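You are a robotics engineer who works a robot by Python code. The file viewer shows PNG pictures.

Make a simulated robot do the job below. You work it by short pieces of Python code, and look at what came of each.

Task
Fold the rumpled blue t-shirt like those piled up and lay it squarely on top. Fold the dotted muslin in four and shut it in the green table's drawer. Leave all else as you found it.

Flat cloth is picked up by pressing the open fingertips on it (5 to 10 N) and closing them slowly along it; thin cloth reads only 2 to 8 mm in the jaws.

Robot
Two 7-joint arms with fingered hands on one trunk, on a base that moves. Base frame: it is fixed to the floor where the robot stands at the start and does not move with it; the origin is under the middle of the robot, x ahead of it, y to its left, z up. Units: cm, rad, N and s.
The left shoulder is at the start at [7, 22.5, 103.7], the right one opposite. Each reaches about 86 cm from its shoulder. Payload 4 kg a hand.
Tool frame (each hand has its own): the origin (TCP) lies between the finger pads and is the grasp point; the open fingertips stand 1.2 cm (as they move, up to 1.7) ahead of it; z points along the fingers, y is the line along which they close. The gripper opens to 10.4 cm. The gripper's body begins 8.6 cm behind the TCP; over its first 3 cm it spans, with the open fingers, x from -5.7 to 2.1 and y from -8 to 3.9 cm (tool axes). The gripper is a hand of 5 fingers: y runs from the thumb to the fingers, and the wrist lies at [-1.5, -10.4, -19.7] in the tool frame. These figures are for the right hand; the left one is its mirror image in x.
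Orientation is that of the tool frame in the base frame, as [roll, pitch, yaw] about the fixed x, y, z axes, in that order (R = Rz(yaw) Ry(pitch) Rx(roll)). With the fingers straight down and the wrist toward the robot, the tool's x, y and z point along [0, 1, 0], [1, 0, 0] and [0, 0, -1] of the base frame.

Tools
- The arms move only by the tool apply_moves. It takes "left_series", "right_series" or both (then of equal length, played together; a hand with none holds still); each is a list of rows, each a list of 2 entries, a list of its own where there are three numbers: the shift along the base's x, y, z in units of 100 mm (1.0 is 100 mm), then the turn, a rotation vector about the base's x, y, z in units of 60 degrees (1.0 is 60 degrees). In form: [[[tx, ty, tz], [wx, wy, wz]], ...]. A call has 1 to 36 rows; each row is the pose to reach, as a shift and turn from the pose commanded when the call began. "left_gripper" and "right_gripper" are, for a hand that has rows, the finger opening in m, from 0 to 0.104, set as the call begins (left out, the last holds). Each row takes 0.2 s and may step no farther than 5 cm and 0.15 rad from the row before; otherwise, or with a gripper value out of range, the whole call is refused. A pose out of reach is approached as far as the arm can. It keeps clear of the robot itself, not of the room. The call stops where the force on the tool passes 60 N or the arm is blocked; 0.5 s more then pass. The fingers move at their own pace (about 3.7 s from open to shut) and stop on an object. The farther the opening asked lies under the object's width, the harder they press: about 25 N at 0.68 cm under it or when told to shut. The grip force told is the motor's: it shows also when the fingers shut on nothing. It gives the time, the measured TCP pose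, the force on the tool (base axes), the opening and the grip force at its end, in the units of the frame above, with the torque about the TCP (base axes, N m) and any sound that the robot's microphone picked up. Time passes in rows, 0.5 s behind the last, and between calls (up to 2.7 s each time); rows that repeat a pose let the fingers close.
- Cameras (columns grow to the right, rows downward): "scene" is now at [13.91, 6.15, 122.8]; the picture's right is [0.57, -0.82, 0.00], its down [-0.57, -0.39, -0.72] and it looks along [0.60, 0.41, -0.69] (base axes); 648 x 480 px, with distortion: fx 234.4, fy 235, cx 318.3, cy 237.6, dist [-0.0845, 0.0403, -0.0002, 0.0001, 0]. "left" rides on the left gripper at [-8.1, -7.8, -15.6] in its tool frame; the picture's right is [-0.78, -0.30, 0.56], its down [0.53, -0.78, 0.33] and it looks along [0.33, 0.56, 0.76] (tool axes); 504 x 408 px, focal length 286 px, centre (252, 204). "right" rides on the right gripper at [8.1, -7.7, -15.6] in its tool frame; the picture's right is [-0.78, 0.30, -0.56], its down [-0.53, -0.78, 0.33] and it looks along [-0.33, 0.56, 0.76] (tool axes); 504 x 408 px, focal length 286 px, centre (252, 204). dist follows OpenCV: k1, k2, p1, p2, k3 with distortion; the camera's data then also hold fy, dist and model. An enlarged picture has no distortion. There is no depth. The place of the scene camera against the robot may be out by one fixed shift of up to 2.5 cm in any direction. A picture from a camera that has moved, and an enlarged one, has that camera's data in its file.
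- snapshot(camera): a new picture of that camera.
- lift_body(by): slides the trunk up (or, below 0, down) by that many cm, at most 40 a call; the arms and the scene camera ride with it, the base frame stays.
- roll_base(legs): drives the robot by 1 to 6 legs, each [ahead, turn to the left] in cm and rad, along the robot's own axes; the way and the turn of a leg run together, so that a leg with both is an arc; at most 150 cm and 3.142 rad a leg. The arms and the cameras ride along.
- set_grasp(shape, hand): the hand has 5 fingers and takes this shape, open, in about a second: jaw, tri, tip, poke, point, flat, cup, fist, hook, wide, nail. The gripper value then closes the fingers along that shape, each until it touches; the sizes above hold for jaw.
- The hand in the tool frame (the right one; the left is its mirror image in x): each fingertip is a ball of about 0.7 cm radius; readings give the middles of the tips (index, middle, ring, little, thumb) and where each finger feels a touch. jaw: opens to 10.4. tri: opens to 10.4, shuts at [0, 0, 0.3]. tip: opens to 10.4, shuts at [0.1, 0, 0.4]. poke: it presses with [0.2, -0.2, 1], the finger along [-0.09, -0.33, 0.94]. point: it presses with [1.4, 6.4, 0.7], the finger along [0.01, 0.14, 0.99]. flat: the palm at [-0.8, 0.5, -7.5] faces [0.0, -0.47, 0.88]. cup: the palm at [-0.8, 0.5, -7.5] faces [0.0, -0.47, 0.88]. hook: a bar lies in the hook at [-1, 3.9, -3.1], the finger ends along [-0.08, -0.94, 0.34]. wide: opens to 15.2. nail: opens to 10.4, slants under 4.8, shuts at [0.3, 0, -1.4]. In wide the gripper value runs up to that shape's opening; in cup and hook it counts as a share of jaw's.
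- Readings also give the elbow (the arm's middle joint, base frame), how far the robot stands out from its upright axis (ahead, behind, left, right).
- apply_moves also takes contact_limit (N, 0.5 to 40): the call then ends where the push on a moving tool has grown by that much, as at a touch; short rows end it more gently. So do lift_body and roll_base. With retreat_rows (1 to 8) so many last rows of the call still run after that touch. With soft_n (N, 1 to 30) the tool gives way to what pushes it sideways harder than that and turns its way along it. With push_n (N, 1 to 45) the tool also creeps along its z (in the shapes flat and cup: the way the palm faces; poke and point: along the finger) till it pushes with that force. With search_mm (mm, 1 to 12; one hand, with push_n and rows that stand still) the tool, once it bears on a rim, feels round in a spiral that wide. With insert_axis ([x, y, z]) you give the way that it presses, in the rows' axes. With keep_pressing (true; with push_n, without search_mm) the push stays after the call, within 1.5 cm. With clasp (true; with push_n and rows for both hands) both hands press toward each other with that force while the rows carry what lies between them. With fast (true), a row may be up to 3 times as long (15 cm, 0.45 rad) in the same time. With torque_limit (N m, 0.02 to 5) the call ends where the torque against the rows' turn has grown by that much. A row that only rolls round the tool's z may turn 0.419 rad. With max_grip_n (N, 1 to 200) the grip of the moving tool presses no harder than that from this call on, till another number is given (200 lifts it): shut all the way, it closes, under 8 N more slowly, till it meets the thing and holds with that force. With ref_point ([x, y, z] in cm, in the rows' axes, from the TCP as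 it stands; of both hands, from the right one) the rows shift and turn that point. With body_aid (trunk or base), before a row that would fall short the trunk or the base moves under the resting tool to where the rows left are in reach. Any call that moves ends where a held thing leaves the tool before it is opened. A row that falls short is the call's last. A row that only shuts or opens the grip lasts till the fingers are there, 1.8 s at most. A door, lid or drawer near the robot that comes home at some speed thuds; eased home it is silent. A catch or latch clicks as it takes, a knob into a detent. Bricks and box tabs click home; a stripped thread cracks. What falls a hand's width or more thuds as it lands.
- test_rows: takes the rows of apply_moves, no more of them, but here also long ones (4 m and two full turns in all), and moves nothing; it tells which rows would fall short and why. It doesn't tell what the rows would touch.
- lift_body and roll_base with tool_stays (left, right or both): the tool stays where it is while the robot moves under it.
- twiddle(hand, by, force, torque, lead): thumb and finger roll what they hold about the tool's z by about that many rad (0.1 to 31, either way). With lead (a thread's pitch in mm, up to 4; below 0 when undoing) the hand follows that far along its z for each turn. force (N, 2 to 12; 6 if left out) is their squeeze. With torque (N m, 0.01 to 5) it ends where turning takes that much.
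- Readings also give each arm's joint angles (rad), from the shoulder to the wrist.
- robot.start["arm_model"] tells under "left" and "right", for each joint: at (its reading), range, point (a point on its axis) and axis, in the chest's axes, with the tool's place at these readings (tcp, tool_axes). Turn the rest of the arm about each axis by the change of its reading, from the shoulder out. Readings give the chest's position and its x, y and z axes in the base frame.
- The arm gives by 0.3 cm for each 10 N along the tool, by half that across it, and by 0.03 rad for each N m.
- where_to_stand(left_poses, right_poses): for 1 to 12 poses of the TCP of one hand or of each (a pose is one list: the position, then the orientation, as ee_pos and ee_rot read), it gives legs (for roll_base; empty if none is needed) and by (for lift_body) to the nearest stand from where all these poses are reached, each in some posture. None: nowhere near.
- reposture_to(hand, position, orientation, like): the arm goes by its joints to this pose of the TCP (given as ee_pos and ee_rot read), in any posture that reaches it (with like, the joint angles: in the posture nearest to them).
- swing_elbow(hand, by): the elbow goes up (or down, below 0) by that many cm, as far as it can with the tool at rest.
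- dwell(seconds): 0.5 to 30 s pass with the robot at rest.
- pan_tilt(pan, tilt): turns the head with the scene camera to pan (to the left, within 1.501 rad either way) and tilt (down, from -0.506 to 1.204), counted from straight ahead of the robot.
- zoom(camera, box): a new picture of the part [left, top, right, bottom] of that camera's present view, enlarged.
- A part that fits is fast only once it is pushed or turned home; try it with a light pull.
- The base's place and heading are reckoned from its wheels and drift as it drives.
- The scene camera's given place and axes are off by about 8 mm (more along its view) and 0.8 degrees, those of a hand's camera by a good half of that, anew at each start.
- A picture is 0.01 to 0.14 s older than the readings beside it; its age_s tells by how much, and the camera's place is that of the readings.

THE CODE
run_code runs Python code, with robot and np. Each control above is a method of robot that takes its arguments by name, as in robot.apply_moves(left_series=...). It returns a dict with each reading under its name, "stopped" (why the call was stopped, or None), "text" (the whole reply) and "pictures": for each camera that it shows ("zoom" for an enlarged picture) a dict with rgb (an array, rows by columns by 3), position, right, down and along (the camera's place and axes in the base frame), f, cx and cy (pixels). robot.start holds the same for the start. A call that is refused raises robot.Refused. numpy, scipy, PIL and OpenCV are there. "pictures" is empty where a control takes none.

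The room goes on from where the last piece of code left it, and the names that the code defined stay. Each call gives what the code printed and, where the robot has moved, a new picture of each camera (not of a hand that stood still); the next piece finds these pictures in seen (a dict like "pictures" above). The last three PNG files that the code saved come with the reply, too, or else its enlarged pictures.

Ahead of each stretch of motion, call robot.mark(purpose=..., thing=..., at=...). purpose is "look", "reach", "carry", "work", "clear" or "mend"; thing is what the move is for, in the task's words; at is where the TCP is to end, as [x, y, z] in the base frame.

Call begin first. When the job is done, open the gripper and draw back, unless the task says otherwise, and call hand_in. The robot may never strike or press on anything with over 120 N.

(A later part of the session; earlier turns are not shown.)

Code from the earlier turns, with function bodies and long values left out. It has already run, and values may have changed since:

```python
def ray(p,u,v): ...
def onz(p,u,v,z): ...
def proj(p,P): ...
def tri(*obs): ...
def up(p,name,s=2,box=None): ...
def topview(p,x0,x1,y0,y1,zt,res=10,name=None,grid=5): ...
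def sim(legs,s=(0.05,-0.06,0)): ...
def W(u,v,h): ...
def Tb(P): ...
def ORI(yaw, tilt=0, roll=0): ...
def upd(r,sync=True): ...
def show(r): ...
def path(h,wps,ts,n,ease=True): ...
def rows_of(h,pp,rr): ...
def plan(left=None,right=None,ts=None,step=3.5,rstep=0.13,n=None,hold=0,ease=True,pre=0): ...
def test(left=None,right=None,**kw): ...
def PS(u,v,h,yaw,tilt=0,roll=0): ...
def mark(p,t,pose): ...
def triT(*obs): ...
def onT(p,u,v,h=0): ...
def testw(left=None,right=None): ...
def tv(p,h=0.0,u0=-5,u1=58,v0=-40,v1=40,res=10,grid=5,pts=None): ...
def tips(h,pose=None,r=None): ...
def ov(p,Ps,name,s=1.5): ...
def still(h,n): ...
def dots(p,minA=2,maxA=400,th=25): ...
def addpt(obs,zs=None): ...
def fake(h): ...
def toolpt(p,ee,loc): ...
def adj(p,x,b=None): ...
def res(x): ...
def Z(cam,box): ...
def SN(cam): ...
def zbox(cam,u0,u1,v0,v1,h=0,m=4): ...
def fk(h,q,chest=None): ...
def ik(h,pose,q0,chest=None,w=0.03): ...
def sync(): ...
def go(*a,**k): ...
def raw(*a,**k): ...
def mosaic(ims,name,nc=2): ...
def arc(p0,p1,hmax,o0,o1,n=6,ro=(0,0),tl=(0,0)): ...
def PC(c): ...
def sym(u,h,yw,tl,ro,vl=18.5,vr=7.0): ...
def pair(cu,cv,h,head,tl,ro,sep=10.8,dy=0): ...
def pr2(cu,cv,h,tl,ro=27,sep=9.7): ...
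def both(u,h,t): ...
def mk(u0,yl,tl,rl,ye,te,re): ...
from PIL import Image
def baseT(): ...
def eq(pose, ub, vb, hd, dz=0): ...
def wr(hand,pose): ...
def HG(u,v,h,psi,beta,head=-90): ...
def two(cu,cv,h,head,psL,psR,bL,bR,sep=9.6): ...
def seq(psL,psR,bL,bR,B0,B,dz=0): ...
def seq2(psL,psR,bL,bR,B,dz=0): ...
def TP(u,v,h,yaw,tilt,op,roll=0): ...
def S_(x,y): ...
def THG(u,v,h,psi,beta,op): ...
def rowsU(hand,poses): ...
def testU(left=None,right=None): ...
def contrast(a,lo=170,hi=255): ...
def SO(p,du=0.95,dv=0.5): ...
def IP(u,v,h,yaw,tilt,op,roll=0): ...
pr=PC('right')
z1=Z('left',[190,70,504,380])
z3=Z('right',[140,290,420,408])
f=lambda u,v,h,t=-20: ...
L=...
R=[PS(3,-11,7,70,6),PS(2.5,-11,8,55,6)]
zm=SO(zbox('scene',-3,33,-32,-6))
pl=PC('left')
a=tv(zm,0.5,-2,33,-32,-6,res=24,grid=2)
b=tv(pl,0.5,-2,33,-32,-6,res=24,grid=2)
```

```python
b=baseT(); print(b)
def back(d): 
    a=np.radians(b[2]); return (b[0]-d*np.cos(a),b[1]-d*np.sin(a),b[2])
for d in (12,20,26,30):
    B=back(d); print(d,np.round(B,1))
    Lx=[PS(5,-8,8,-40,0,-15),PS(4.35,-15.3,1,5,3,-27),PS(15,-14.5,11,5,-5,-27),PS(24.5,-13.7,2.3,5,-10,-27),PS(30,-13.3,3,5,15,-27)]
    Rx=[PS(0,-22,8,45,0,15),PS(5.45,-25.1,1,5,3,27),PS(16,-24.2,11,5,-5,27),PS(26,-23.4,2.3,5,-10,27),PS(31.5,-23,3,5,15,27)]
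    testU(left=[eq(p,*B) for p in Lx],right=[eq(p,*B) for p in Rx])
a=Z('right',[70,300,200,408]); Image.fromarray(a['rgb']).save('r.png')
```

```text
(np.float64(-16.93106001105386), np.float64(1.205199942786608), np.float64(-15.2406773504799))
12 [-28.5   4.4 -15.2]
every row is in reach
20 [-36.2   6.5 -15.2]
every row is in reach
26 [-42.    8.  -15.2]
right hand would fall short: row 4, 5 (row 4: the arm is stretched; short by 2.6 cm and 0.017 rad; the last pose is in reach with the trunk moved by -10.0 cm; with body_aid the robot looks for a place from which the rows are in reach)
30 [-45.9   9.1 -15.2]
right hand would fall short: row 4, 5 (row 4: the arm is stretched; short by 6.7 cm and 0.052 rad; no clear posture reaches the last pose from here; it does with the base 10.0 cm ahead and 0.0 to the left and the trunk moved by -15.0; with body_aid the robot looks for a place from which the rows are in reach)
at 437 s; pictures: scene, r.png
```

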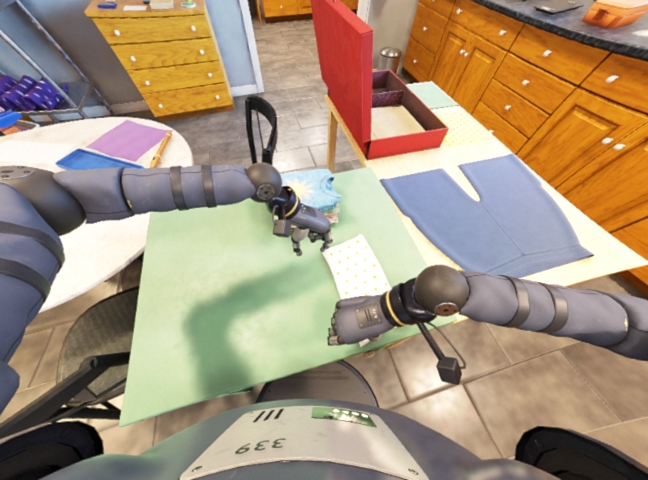

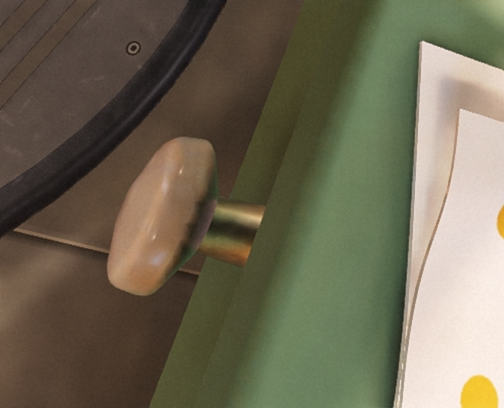

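```python
knob_r=a
mark('reach','dotted muslin: near corners',PS(4.35,-15.3,4,5))
r=robot.roll_base(legs=[[-22,0]]); upd(r); show(r); sync(); print(baseT())
L=[PS(4.5,-8,7,-42,-5,-18),PS(4.3,-14.8,4,5,3,-27)]
R=[PS(-6,-18,7,45,4,14),PS(5.3,-25.1,4,5,3,27)]
r=go(left=L,right=R,ts=[1,2],lg=3.3,rg=3.3)
zm=zbox('scene',-4,33,-32,-6); pl=PC('left'); pr=PC('right')
mosaic([tv(pl,0.2,-2,33,-31,-7,res=24,grid=2),tv(pr,0.2,-2,33,-31,-7,res=24,grid=2)],'m.png')
tv(zm,0.2,-2,33,-31,-7,res=24,grid=2).save('b.png')
```

```text
t=438.9 stopped=None
 left: T[ 4.16 -2.65  5.31] F[2.8, -1.1, 0.2] w=4.49 g=0.1 q=[ 1.33  0.55 -1.72  1.75  1.54 -0.85 -0.1 ] elb=[ 5.43 34.88 33.2 ]
 right: T[-18.17  -4.6    6.12] F[0.8, -0.1, 0.5] w=3.64 g=0.0 q=[ 0.68  0.97 -1.34  2.44  1.17 -0.91 -0.45] elb=[-31.98 -44.6   25.  ]
(np.float64(-38.76974171582905), np.float64(7.26939662474847), np.float64(-15.412564689019145))
t=442.9 stopped=None
 left: T[  4.36 -14.81   3.96] F[-1.1, -1.6, -0.8] w=3.09 g=0.1 q=[ 0.89  0.19 -1.55  1.81  0.08 -1.5   2.12] elb=[-0.18 24.68 19.99]
 right: T[  5.39 -25.17   4.  ] F[-0.1, -1.7, 0.2] w=3.43 g=0.0 q=[ 0.72  1.07 -1.12  1.77  1.43 -0.55  0.27] elb=[-33.44 -46.31  28.1 ]
  > left joints allow a turn about the tool's z of: [5.585, -1.396]
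  > right joints allow a turn about the tool's z of: [2.793, 0.0]
at 443 s; pictures: scene, right, left, m.png, b.png
```

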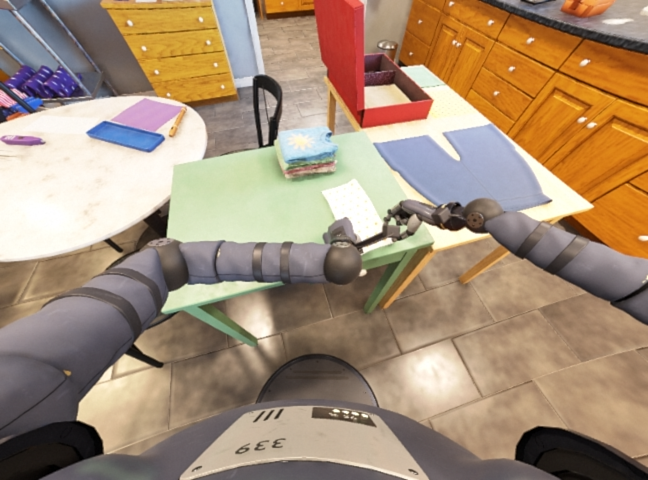

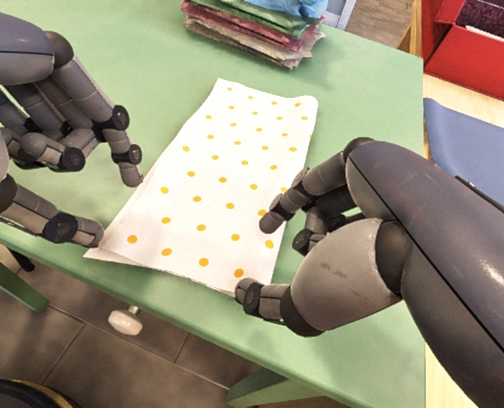

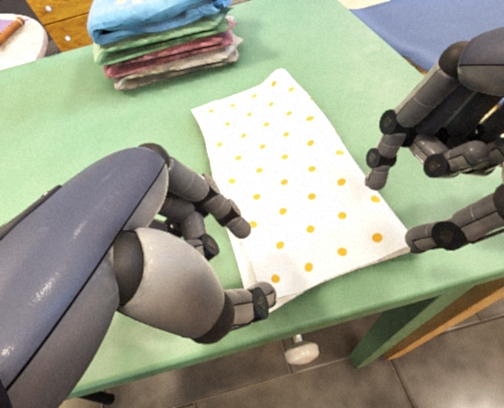

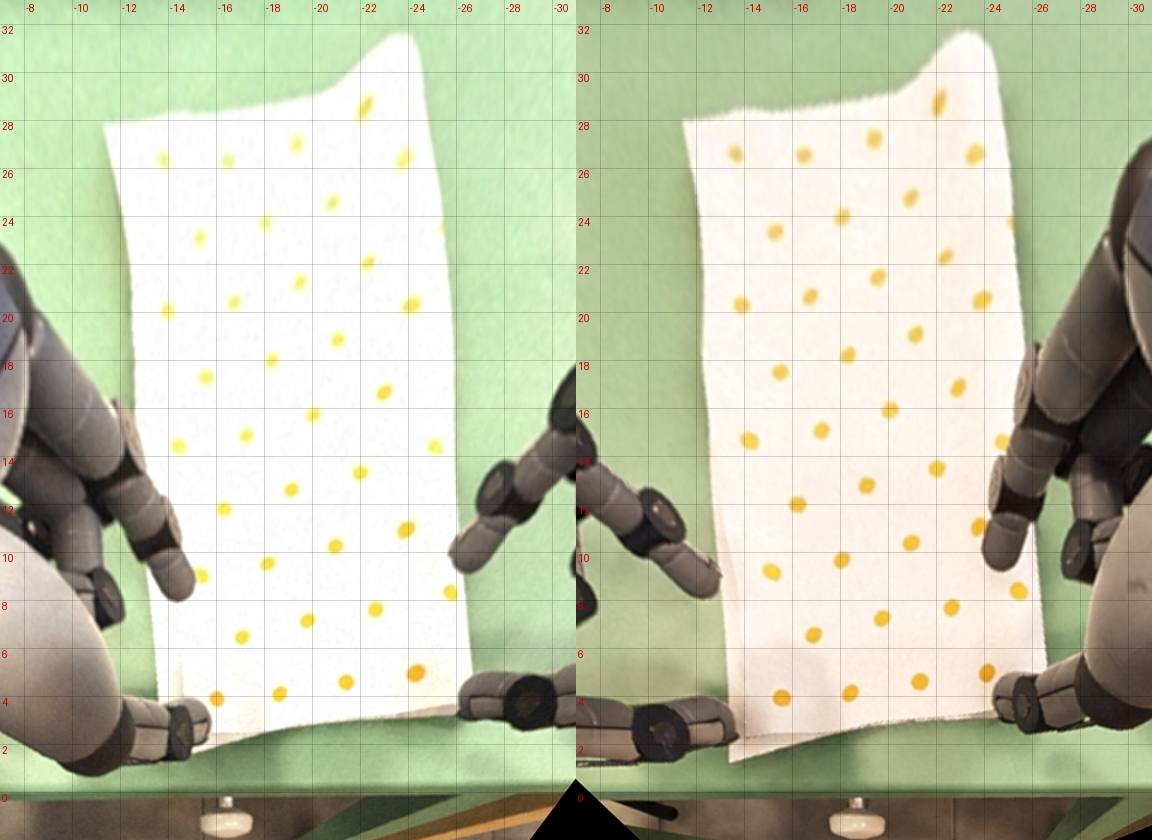

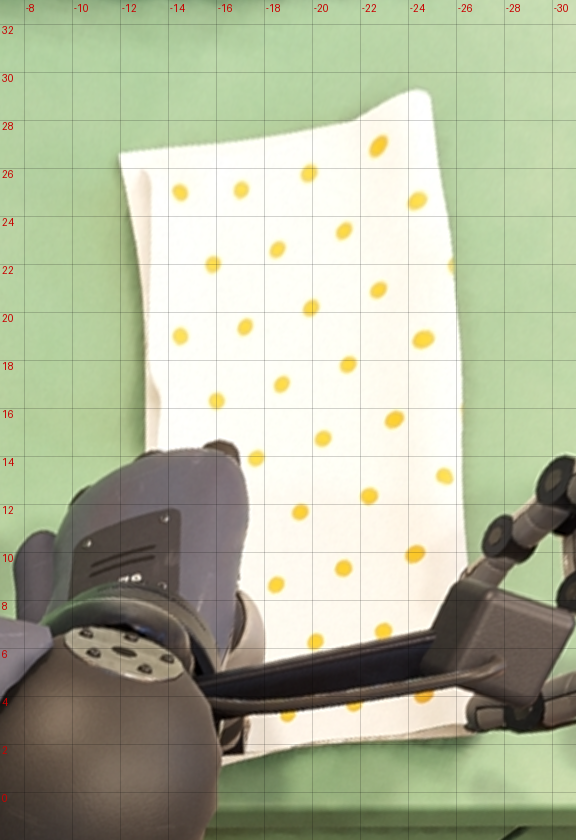

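```python
kl=Z('left',[270,320,340,380]); kr=Z('right',[90,290,160,350])
mosaic([Image.fromarray(kl['rgb']),Image.fromarray(kr['rgb'])],'k.png')
print('knob',triT((pl,301,353),(pr,125,322)))
L=[PS(3.7,-15.5,0.95,5,3,-27)]; R=[PS(5.1,-25.0,0.95,5,3,27)]
mark('reach','dotted muslin: near corners',L[-1])
r=go(left=L,right=R,n=5,lg=3.6,rg=3.6)
for h in ('left','right'):
    t=tips(h); print(h,[Tb(x) for x in t[[0,4]]], np.linalg.norm(t[0]-t[4]))
r=raw(['left','right'],9,lg=0,rg=0,push_n=8.5,max_grip_n=18)
for h in ('left','right'):
    t=tips(h); print(h,[Tb(x) for x in t[[0,4]]], np.linalg.norm(t[0]-t[4]))
mosaic([Image.fromarray(Z('left',[190,170,420,360])['rgb']),Image.fromarray(Z('right',[84,170,314,360])['rgb'])],'m.png')
```

```text
knob (array([ -0.38, -16.56,  -6.96]), [0.09, 0.09])
t=444.3 stopped=None
 left: T[  3.7  -15.48   1.15] F[-1.5, 1.5, 4.9] w=3.49 g=0.0 q=[ 0.85  0.16 -1.58  1.74  0.03 -1.46  2.13] elb=[-1.3  23.93 18.8 ]
 right: T[  5.09 -25.07   1.21] F[-1.0, -2.7, 6.8] w=3.71 g=0.0 q=[ 0.68  1.04 -1.13  1.72  1.44 -0.5   0.21] elb=[-33.36 -45.71  26.9 ]
  > left joints allow a turn about the tool's z of: [5.76, -1.396]
  > right joints allow a turn about the tool's z of: [0.0, 0.0]
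  left_touch: [None, None, None, None, [0.56, -2.71, 1.05]]
  right_touch: [None, None, None, None, [-0.51, -2.67, 1.15]]
left [array([  6.2 , -15.45,   0.91]), array([  1.24, -15.98,   0.8 ])] 4.983382385488804
right [array([  7.61, -24.63,   0.96]), array([  2.57, -25.21,   0.79])] 5.07300699782684
t=448.5 stopped=None
 left: T[  3.49 -15.83   1.05] F[-4.5, 0.4, 10.7] w=0.0 g=17.9 q=[ 0.84  0.15 -1.58  1.72  0.02 -1.45  2.13] elb=[-1.54 23.66 18.6 ]
 right: T[  5.05 -24.86   1.15] F[-1.4, -2.1, 8.3] w=0.0 g=17.8 q=[ 0.68  1.03 -1.13  1.72  1.43 -0.5   0.22] elb=[-33.26 -45.73  26.7 ]
  > left joints allow a turn about the tool's z of: [5.585, -1.222]
  > right joints allow a turn about the tool's z of: [0.0, 0.0]
  right_touch: [None, None, None, None, [-0.23, -1.17, 1.12]]
left [array([  3.97, -16.09,   0.87]), array([  3.11, -16.18,   0.74])] 0.8741853350405673
right [array([  5.36, -24.48,   0.91]), array([  4.24, -24.43,   0.75])] 1.1328283188550723
at 449 s; pictures: scene, right, left, k.png, m.png
```

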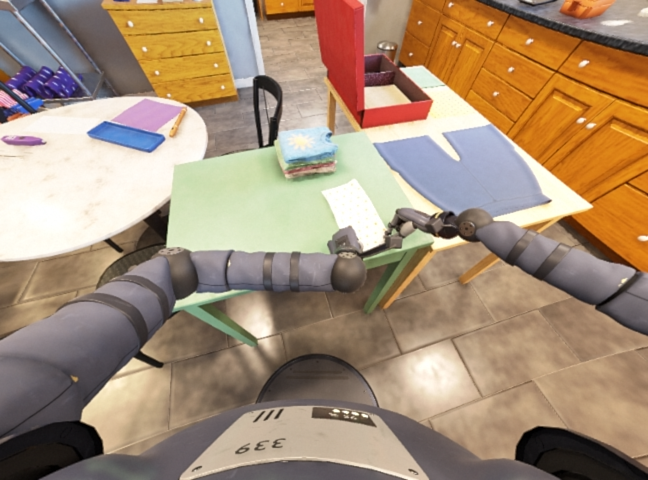

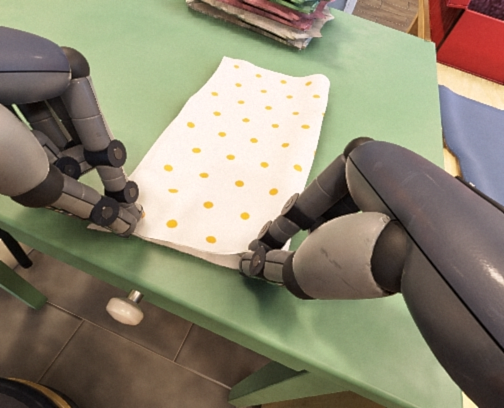

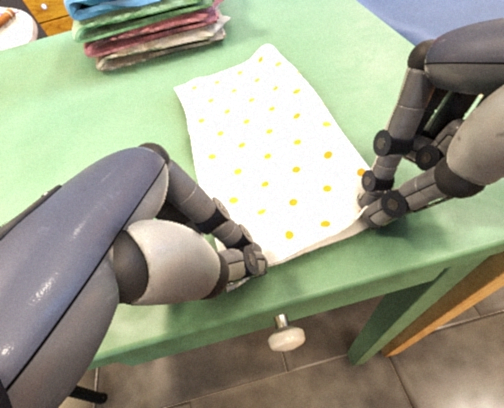

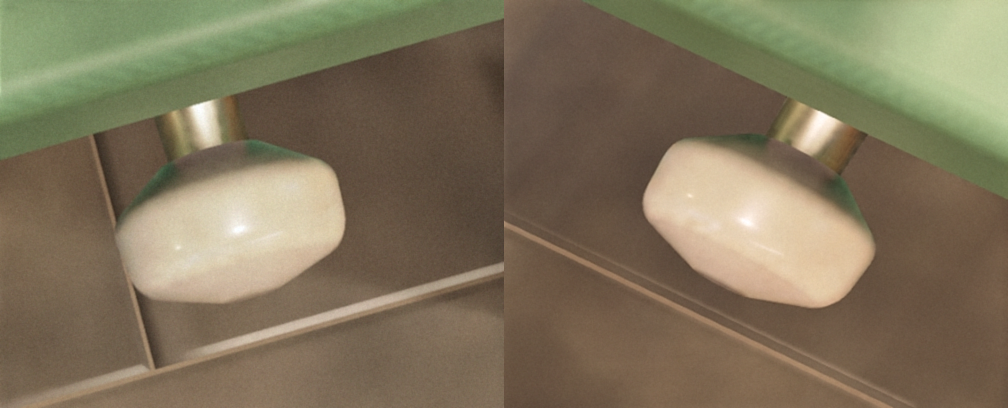

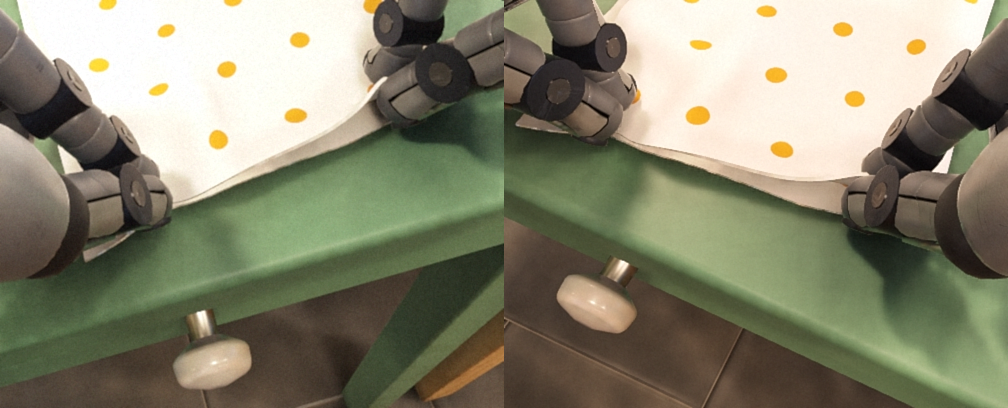

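```python
mosaic([Image.fromarray(Z('left',[335,170,415,250])['rgb']),Image.fromarray(Z('right',[80,175,165,255])['rgb']),Image.fromarray(Z('left',[210,225,300,305])['rgb']),Image.fromarray(Z('right',[215,215,305,295])['rgb'])],'m.png')
pl=PC('left'); pr=PC('right')
mosaic([tv(pl,0.2,-2,33,-31,-7,res=24,grid=2),tv(pr,0.2,-2,33,-31,-7,res=24,grid=2)],'b.png')
```

```text
at 449 s; pictures: m.png, b.png
```

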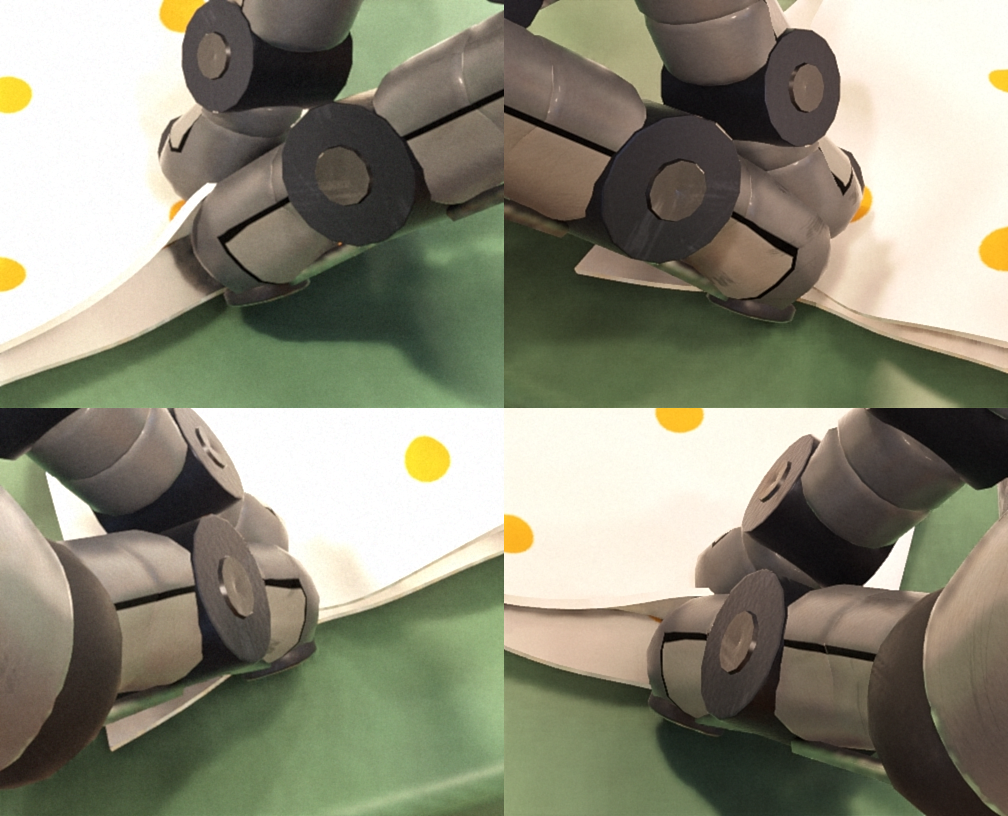

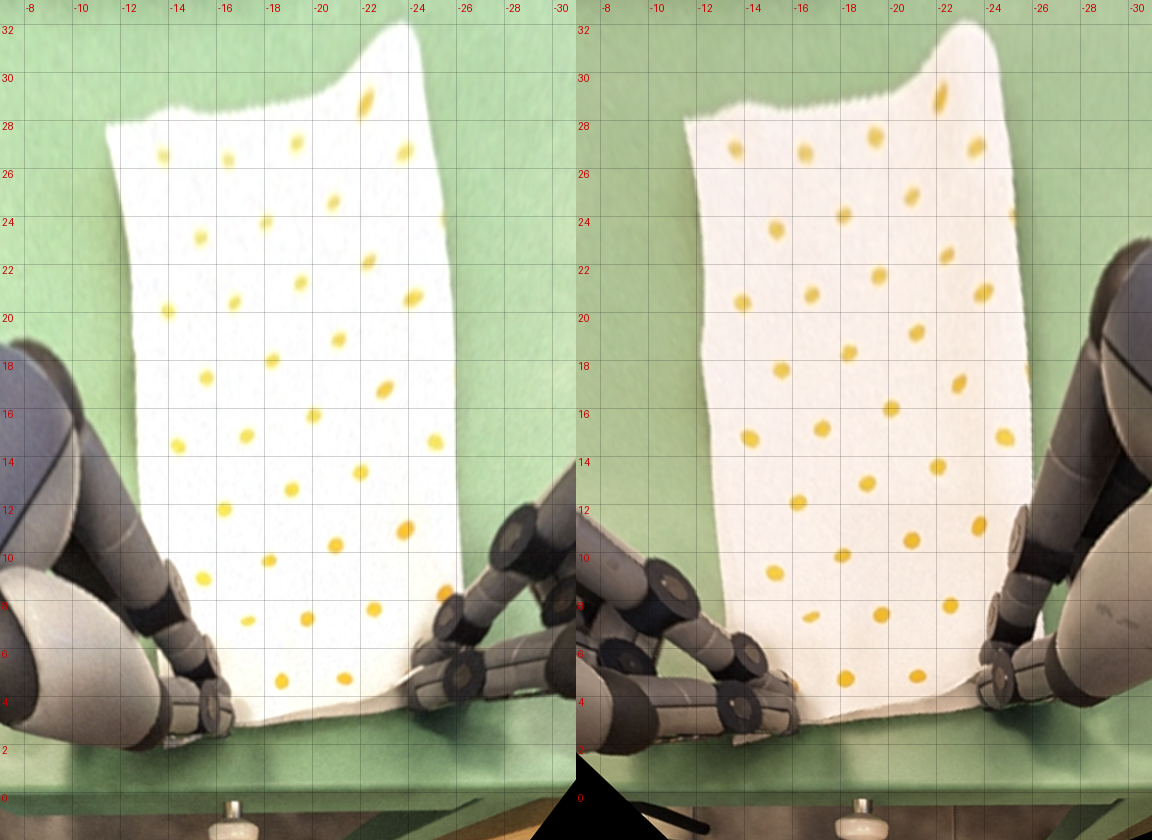

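```python
L=[PS(3.6,-15.6,2.3,5,2,-26),PS(6.1,-15.4,2.4,5,1,-26),PS(6.1,-15.4,1.05,5,0.7,-26)]
R=[PS(5.1,-24.9,2.3,5,2,26),PS(7.1,-24.9,2.4,5,1,26),PS(7.1,-24.9,1.05,5,0.3,26)]
mark('mend','dotted muslin: pinch the near corners again',L[-1])
r=go(left=L,right=R,ts=[1,2.4,3.4],n=9,lg=4.0,rg=4.0)
for h in ('left','right'):
    t=tips(h); print(h,[Tb(x) for x in t[[0,4]]], np.linalg.norm(t[0]-t[4]))
r=raw(['left','right'],10,lg=0,rg=0,push_n=9,max_grip_n=18)
for h in ('left','right'):
    t=tips(h); print(h,[Tb(x) for x in t[[0,4]]], np.linalg.norm(t[0]-t[4]))
mosaic([Image.fromarray(Z('left',[320,160,420,260])['rgb']),Image.fromarray(Z('right',[80,165,185,265])['rgb']),Image.fromarray(Z('left',[200,215,320,315])['rgb']),Image.fromarray(Z('right',[195,215,315,315])['rgb'])],'m.png')
```

```text
t=450.7 stopped=None
 left: T[  6.39 -15.32   1.12] F[-0.3, 1.1, 4.4] w=4.0 g=0.0 q=[ 0.88  0.17 -1.53  1.68  0.11 -1.41  2.07] elb=[-0.55 24.23 19.5 ]
 right: T[  7.19 -24.85   1.09] F[-0.8, -1.2, 4.9] w=4.2 g=0.1 q=[ 0.74  0.96 -1.13  1.65  1.4  -0.61  0.26] elb=[-30.92 -44.95  26.  ]
  > left joints allow a turn about the tool's z of: [5.76, -1.396]
  > right joints allow a turn about the tool's z of: [3.142, -2.618]
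  right_touch: [None, None, None, None, [-0.53, -3.03, 1.19]]
left [array([  9.05, -15.34,   0.77]), array([  3.67, -15.68,   0.87])] 5.395349849639044
right [array([  9.88, -24.45,   0.73]), array([  4.42, -24.97,   0.91])] 5.483438702128435
t=455.4 stopped=None
 left: T[  6.34 -15.51   1.02] F[-2.0, 0.3, 10.2] w=0.82 g=17.9 q=[ 0.87  0.17 -1.53  1.67  0.11 -1.4   2.07] elb=[-0.68 24.04 19.4 ]
 right: T[  7.1  -24.59   1.14] F[-2.6, -1.0, 11.1] w=0.0 g=18.2 q=[ 0.74  0.96 -1.13  1.65  1.39 -0.61  0.27] elb=[-30.81 -44.87  25.9 ]
  > left joints allow a turn about the tool's z of: [5.76, -1.396]
  > right joints allow a turn about the tool's z of: [3.142, -2.618]
  right_touch: [None, None, None, None, [-0.48, -1.08, 1.17]]
left [array([  8.  , -15.6 ,   0.84]), array([  6.56, -15.76,   0.92])] 1.4544070956922572
right [array([  7.57, -24.26,   0.84]), array([  6.17, -24.33,   0.83])] 1.40089257261218
at 456 s; pictures: scene, right, left, m.png
```

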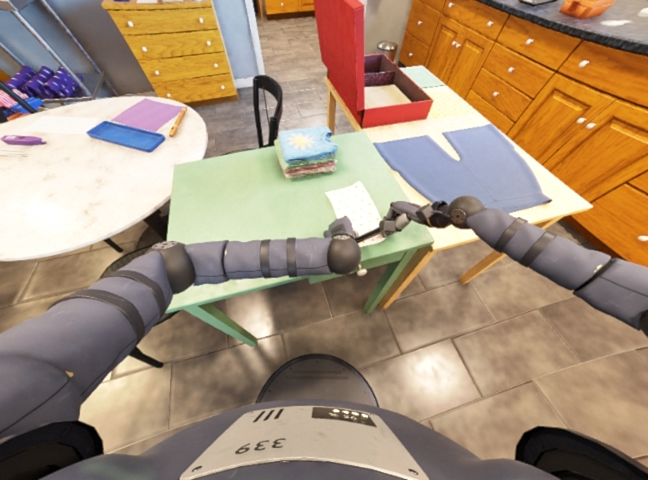

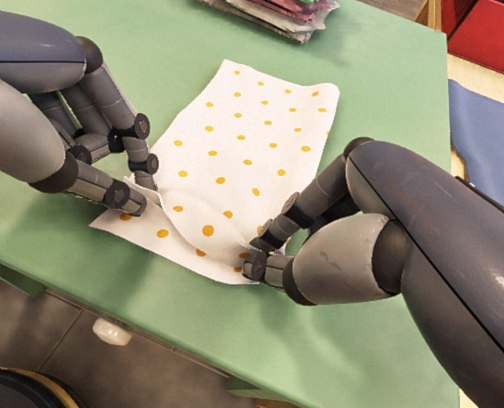

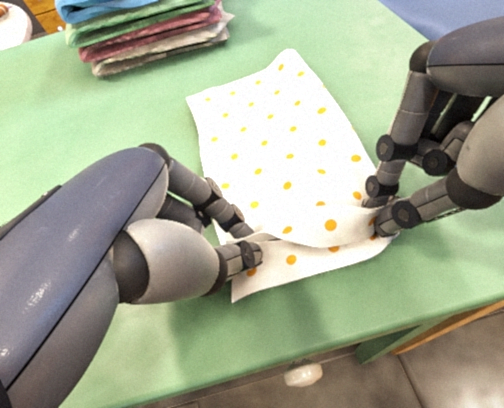

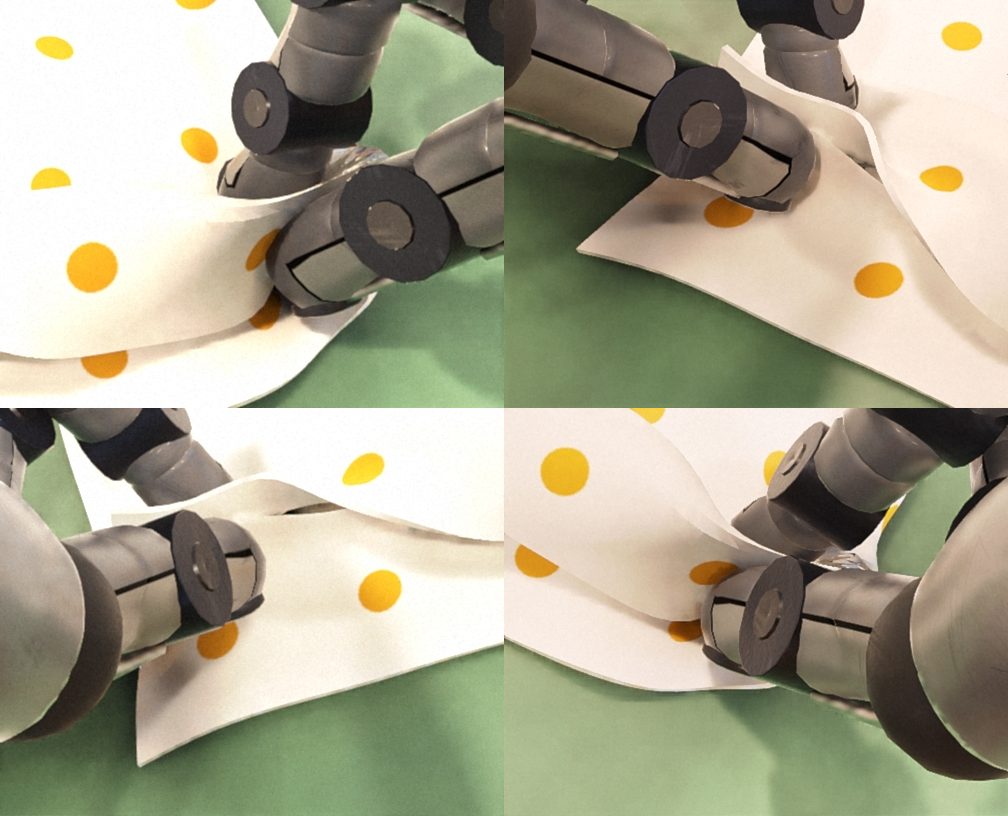

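```python
mark('work','dotted muslin: second fold',PS(23,-14,2,5))
r=go(left=[PS(6.9,-15.4,4.0,5,0,-26)],right=[PS(7.6,-24.7,4.0,5,0,26)],n=5)
pl=PC('left'); pr=PC('right')
mosaic([Image.fromarray(Z('left',[190,150,430,350])['rgb']),Image.fromarray(Z('right',[74,150,314,350])['rgb'])],'m.png')
mosaic([tv(pl,0.2,-2,33,-31,-7,res=24,grid=2),tv(pr,0.2,-2,33,-31,-7,res=24,grid=2)],'b.png')
```

```text
t=457.1 stopped=None
 left: T[  6.93 -15.38   3.7 ] F[-1.6, -0.5, 0.3] w=0.77 g=18.2 q=[ 0.9   0.18 -1.47  1.72  0.18 -1.45  2.03] elb=[ 0.07 24.34 20.3 ]
 right: T[  7.62 -24.87   3.75] F[0.4, 0.2, 1.2] w=0.0 g=8.4 q=[ 0.78  0.98 -1.11  1.7   1.39 -0.66  0.3 ] elb=[-30.78 -45.38  26.9 ]
  > left joints allow a turn about the tool's z of: [5.411, -1.571]
  > right joints allow a turn about the tool's z of: [2.967, -2.793]
at 457 s; pictures: scene, right, left, m.png, b.png
```

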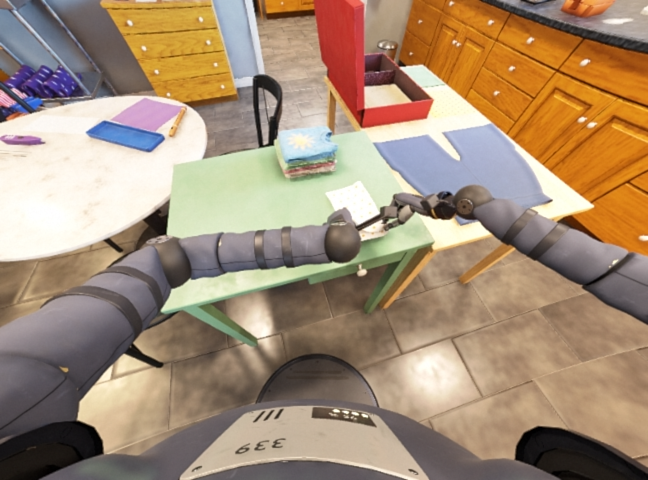

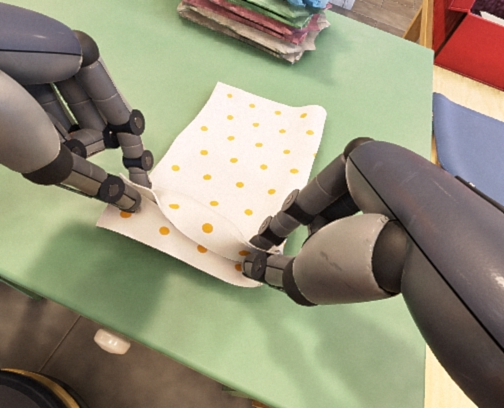

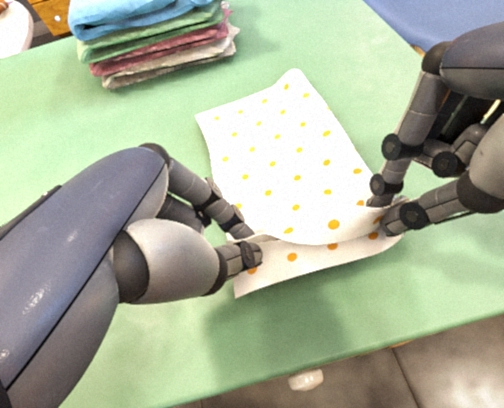

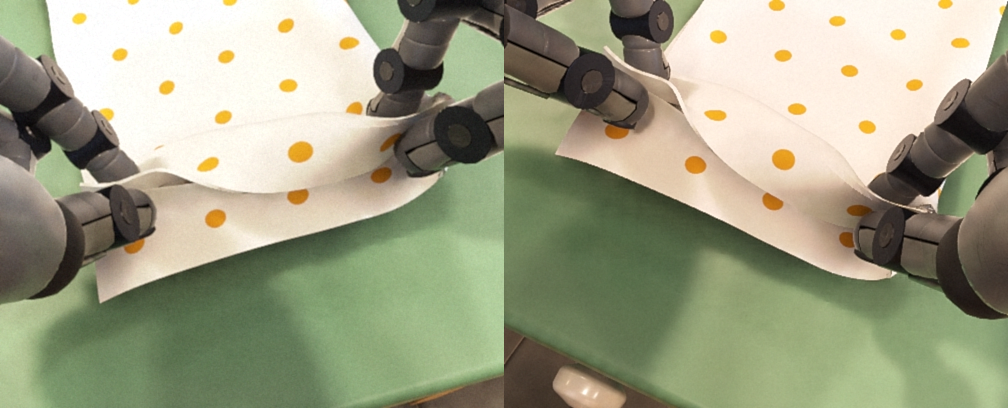

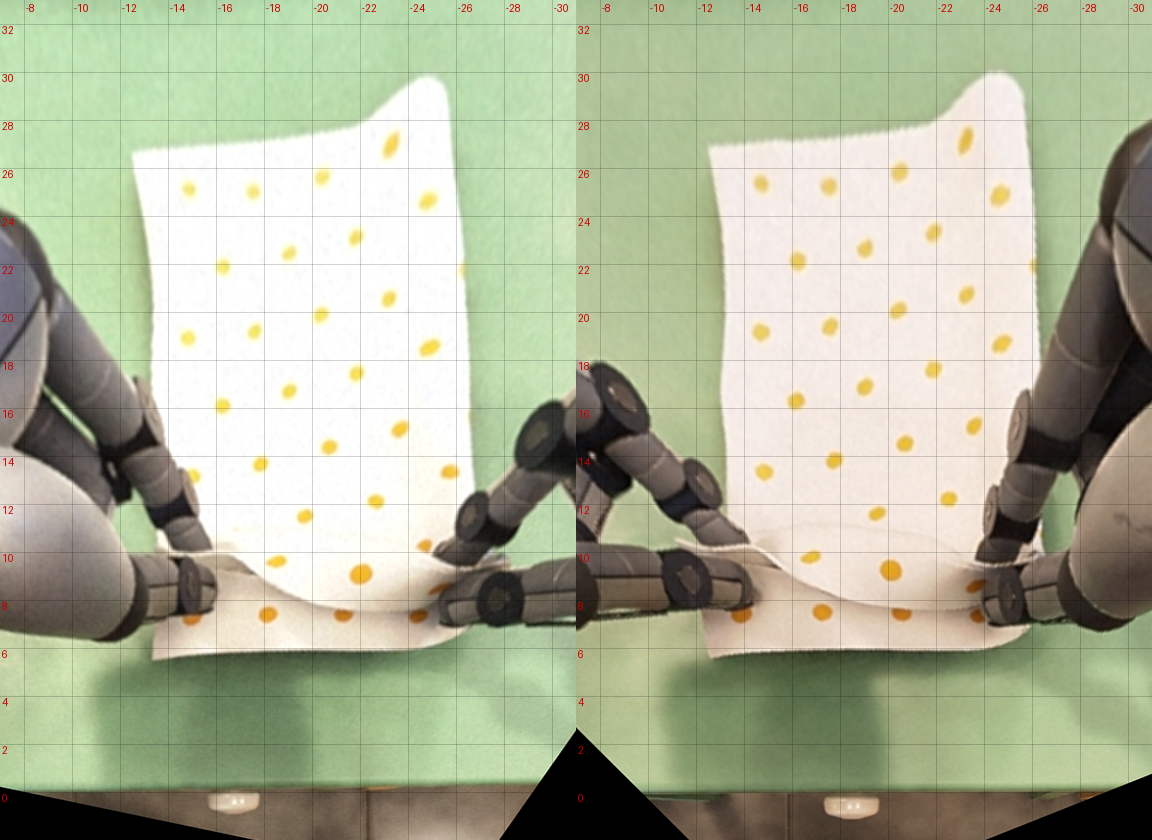

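```python
L=arc((6.9,-15.4,3.8),(21.9,-14.9,2.7),7.6,5,5,ro=(-26,-26),tl=(0,-14))
R=arc((7.6,-24.8,3.8),(23.1,-24.3,2.7),7.6,5,5,ro=(26,26),tl=(0,-14))
mark('work','dotted muslin: second fold',L[-1])
r=go(left=L,right=R,ts=[1,2,3,4,5,6],n=16)
pl=PC('left'); pr=PC('right')
mosaic([Image.fromarray(Z('left',[170,150,430,400])['rgb']),Image.fromarray(Z('right',[74,150,334,400])['rgb'])],'m.png')
mosaic([tv(pl,0.5,10,33,-31,-7,res=26,grid=2),tv(pr,0.5,10,33,-31,-7,res=26,grid=2)],'b.png')
```

```text
t=460.9 stopped=None
 left: T[ 21.93 -14.9    2.7 ] F[-0.2, -1.6, 1.2] w=0.77 g=18.2 q=[ 1.03  0.15 -1.27  1.16  0.65 -1.06  1.59] elb=[ 2.39 22.89 24.1 ]
 right: T[ 23.11 -24.3    2.7 ] F[-0.4, 0.7, 0.8] w=0.0 g=7.7 q=[ 1.12  0.34 -1.09  0.67  1.52 -1.05 -0.05] elb=[-12.48 -32.65  27.5 ]
  > left joints allow a turn about the tool's z of: [0.873, -1.047]
  > right joints allow a turn about the tool's z of: [1.222, -0.175]
at 461 s; pictures: scene, right, left, m.png, b.png
```

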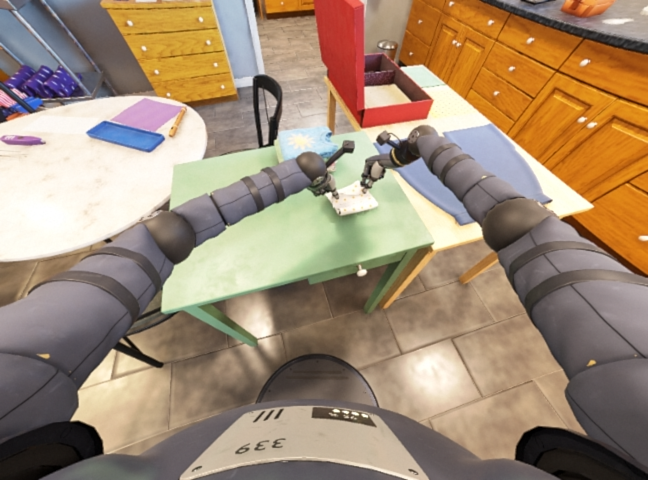

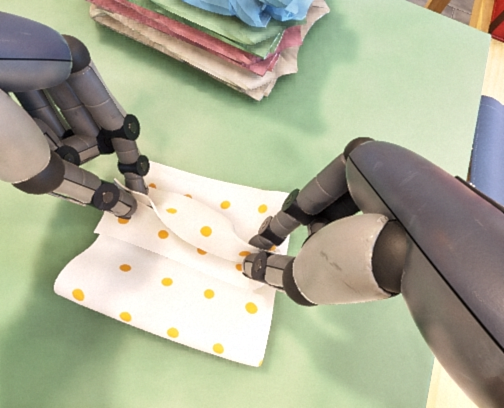

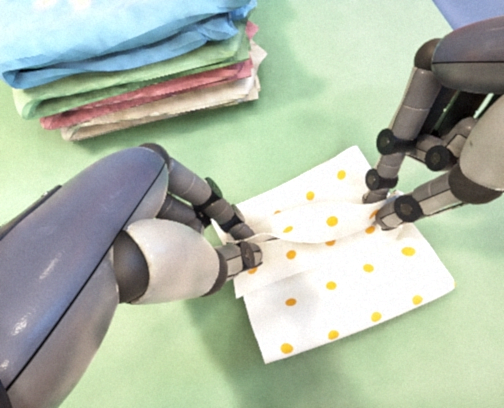

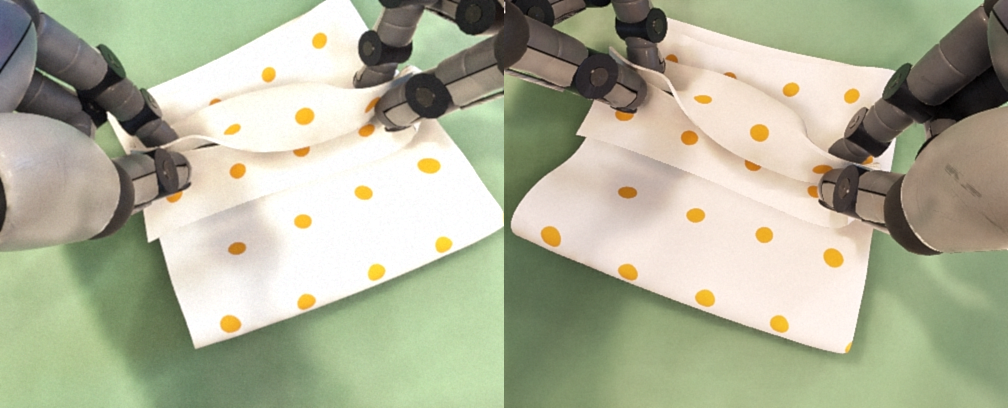

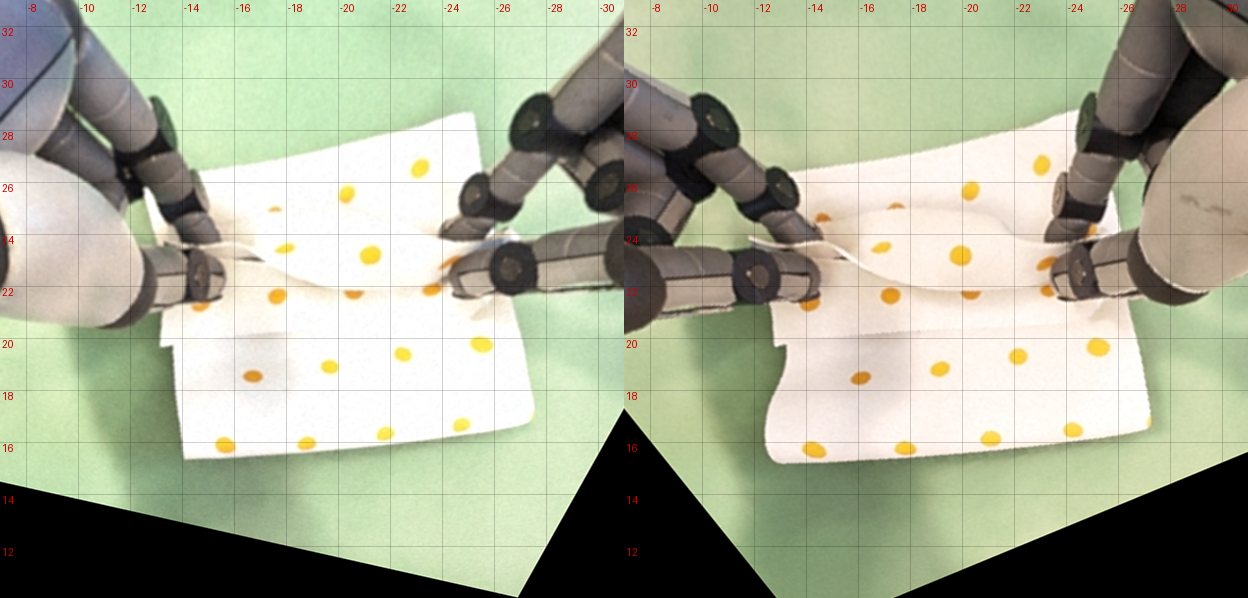

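```python
L=[TP(18.2,-15.6,3.4,5,-4,5,-26)]; R=[TP(19.0,-24.0,3.4,5,-4,5,26)]
mark('clear','dotted muslin: let go',L[-1])
r=go(left=L,right=R,n=7,lg=5,rg=5,ease=False)
pl=PC('left'); pr=PC('right')
zl=Z('left',[170,150,430,400]); zr=Z('right',[74,150,334,400])
mosaic([Image.fromarray(contrast(zl['rgb'],100).astype(np.uint8)),Image.fromarray(contrast(zr['rgb'],100).astype(np.uint8))],'m.png')
mosaic([tv(pl,0.8,10,33,-31,-7,res=26,grid=2),tv(pr,0.8,10,33,-31,-7,res=26,grid=2)],'b.png')
```

```text
t=463.2 stopped=None
 left: T[ 21.36 -15.22   3.51] F[-1.1, -1.2, 0.4] w=5.03 g=0.1 q=[ 1.01  0.17 -1.32  1.29  0.43 -1.09  1.73] elb=[ 2.08 23.54 23.4 ]
 right: T[ 22.19 -23.88   3.51] F[0.9, 0.3, 0.3] w=5.02 g=0.0 q=[ 1.02  0.5  -1.09  0.98  1.53 -0.88  0.01] elb=[-16.7  -36.69  25.7 ]
  > left joints allow a turn about the tool's z of: [2.094, -1.222]
  > right joints allow a turn about the tool's z of: [1.745, -0.524]
at 463 s; pictures: scene, right, left, m.png, b.png
```

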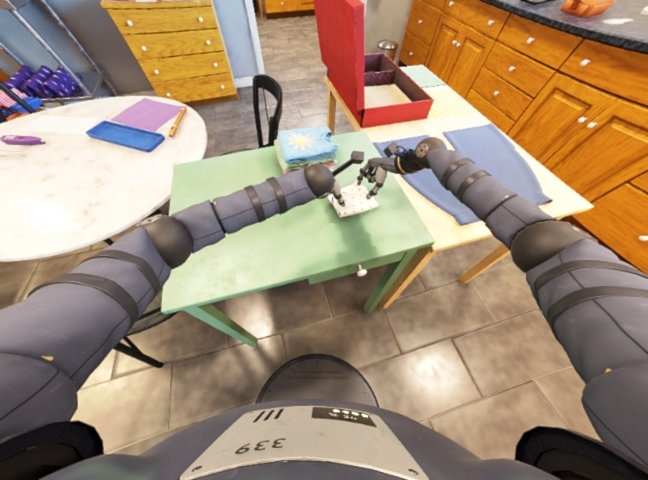

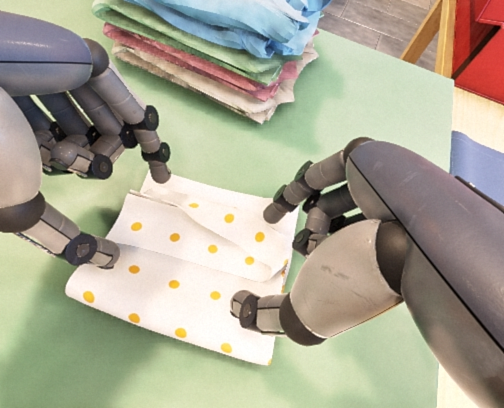

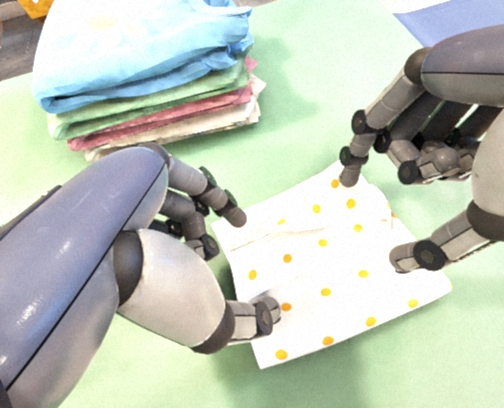

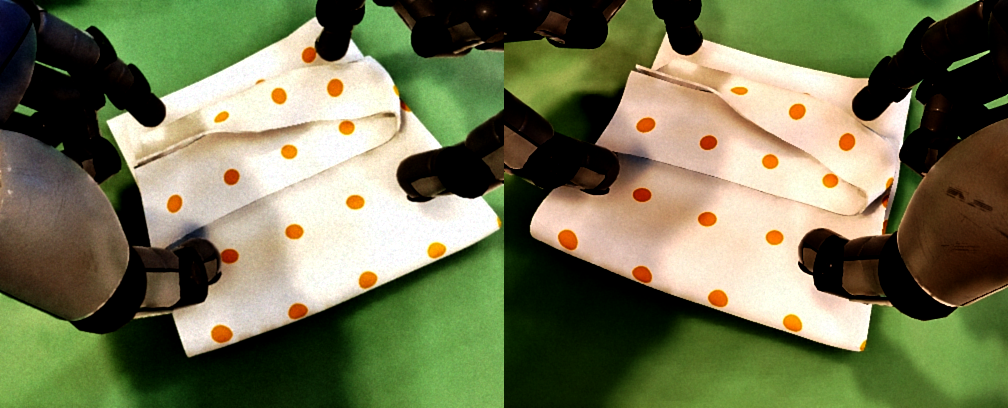

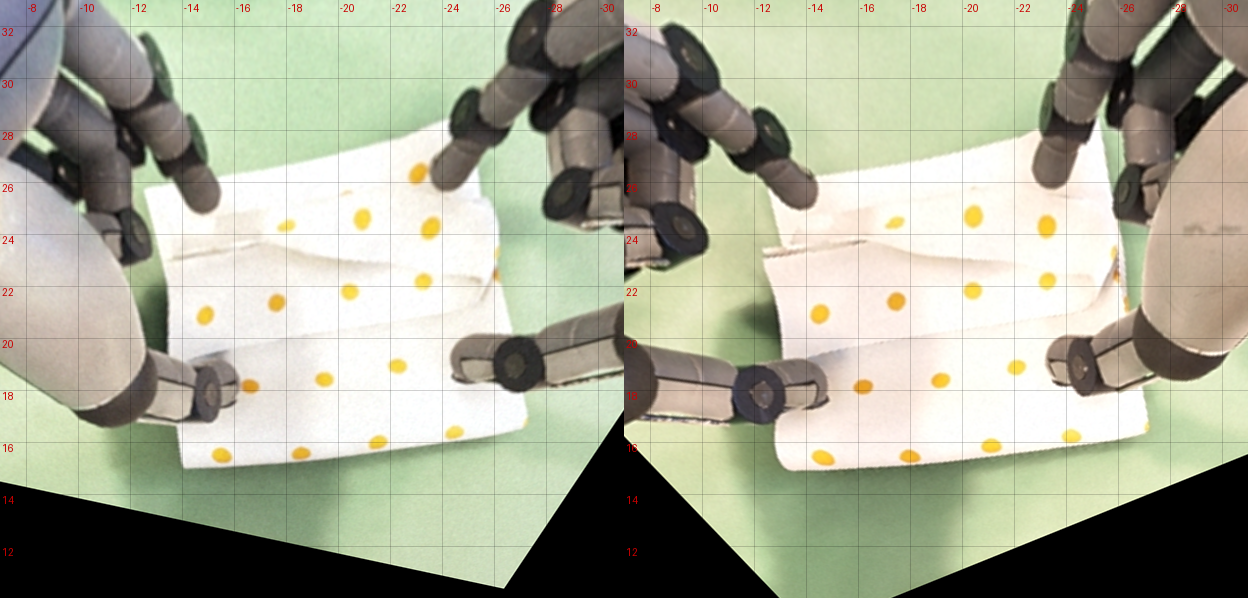

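```python
P={'flap d1':((174,203),(646,125)),'flap d2':((231,177),(708,143)),'flap d3':((289,152),(770,162)),'flap d4':((346,128),(830,181)),'top d1':((229,256),(641,195)),'top d2':((294,231),(707,219)),'top d3':((355,202),(774,238)),'f1':((220,334),(567,240)),'f2':((297,311),(642,274)),'f3':((367,280),(717,298)),'f4':((436,250),(792,323)),'in1':((278,96),(797,111)),'in2':((335,88),(847,142)),'apexL':((135,165),(635,68)),'pocket':((400,122),(863,209))}
for k_,(a_,b_) in P.items(): print(k_,triT((zl,a_[0],a_[1]),(zr,b_[0]-504,b_[1])))
z4=Z('left',[330,200,420,280]); z5=Z('right',[100,170,300,330])
Image.fromarray(contrast(z5['rgb'],130).astype(np.uint8)).resize((1008,816)).save('r.png')
z6=zbox('scene',13,30,-29,-11,m=1); Image.fromarray(contrast(z6['rgb'],130).astype(np.uint8)).resize((1008,750)).save('s.png')
```

```text
flap d1 (array([ 20.62, -14.98,   1.69]), [0.03, 0.03])
flap d2 (array([ 21.21, -17.63,   1.17]), [0.03, 0.03])
flap d3 (array([ 21.75, -20.47,   0.78]), [0.02, 0.02])
flap d4 (array([ 22.19, -23.33,   0.6 ]), [0.01, 0.01])
top d1 (array([ 17.92, -16.62,   1.98]), [0.01, 0.01])
top d2 (array([ 18.24, -19.38,   1.62]), [0.02, 0.02])
top d3 (array([ 18.76, -22.16,   1.3 ]), [0.03, 0.03])
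f1 (array([ 15.35, -15.61,   3.04]), [0.04, 0.04])
f2 (array([ 15.45, -18.42,   2.37]), [0.04, 0.04])
f3 (array([ 15.84, -21.24,   1.98]), [0.05, 0.05])
f4 (array([ 16.22, -24.19,   1.56]), [0.06, 0.06])
in1 (array([ 24.01, -20.65,   2.07]), [0.07, 0.07])
in2 (array([ 23.86, -23.32,   1.58]), [0.05, 0.05])
apexL (array([ 22.04, -13.94,   3.57]), [0.09, 0.09])
pocket (array([ 21.29, -25.08,   1.92]), [0.05, 0.05])
at 463 s; pictures: r.png, s.png
```

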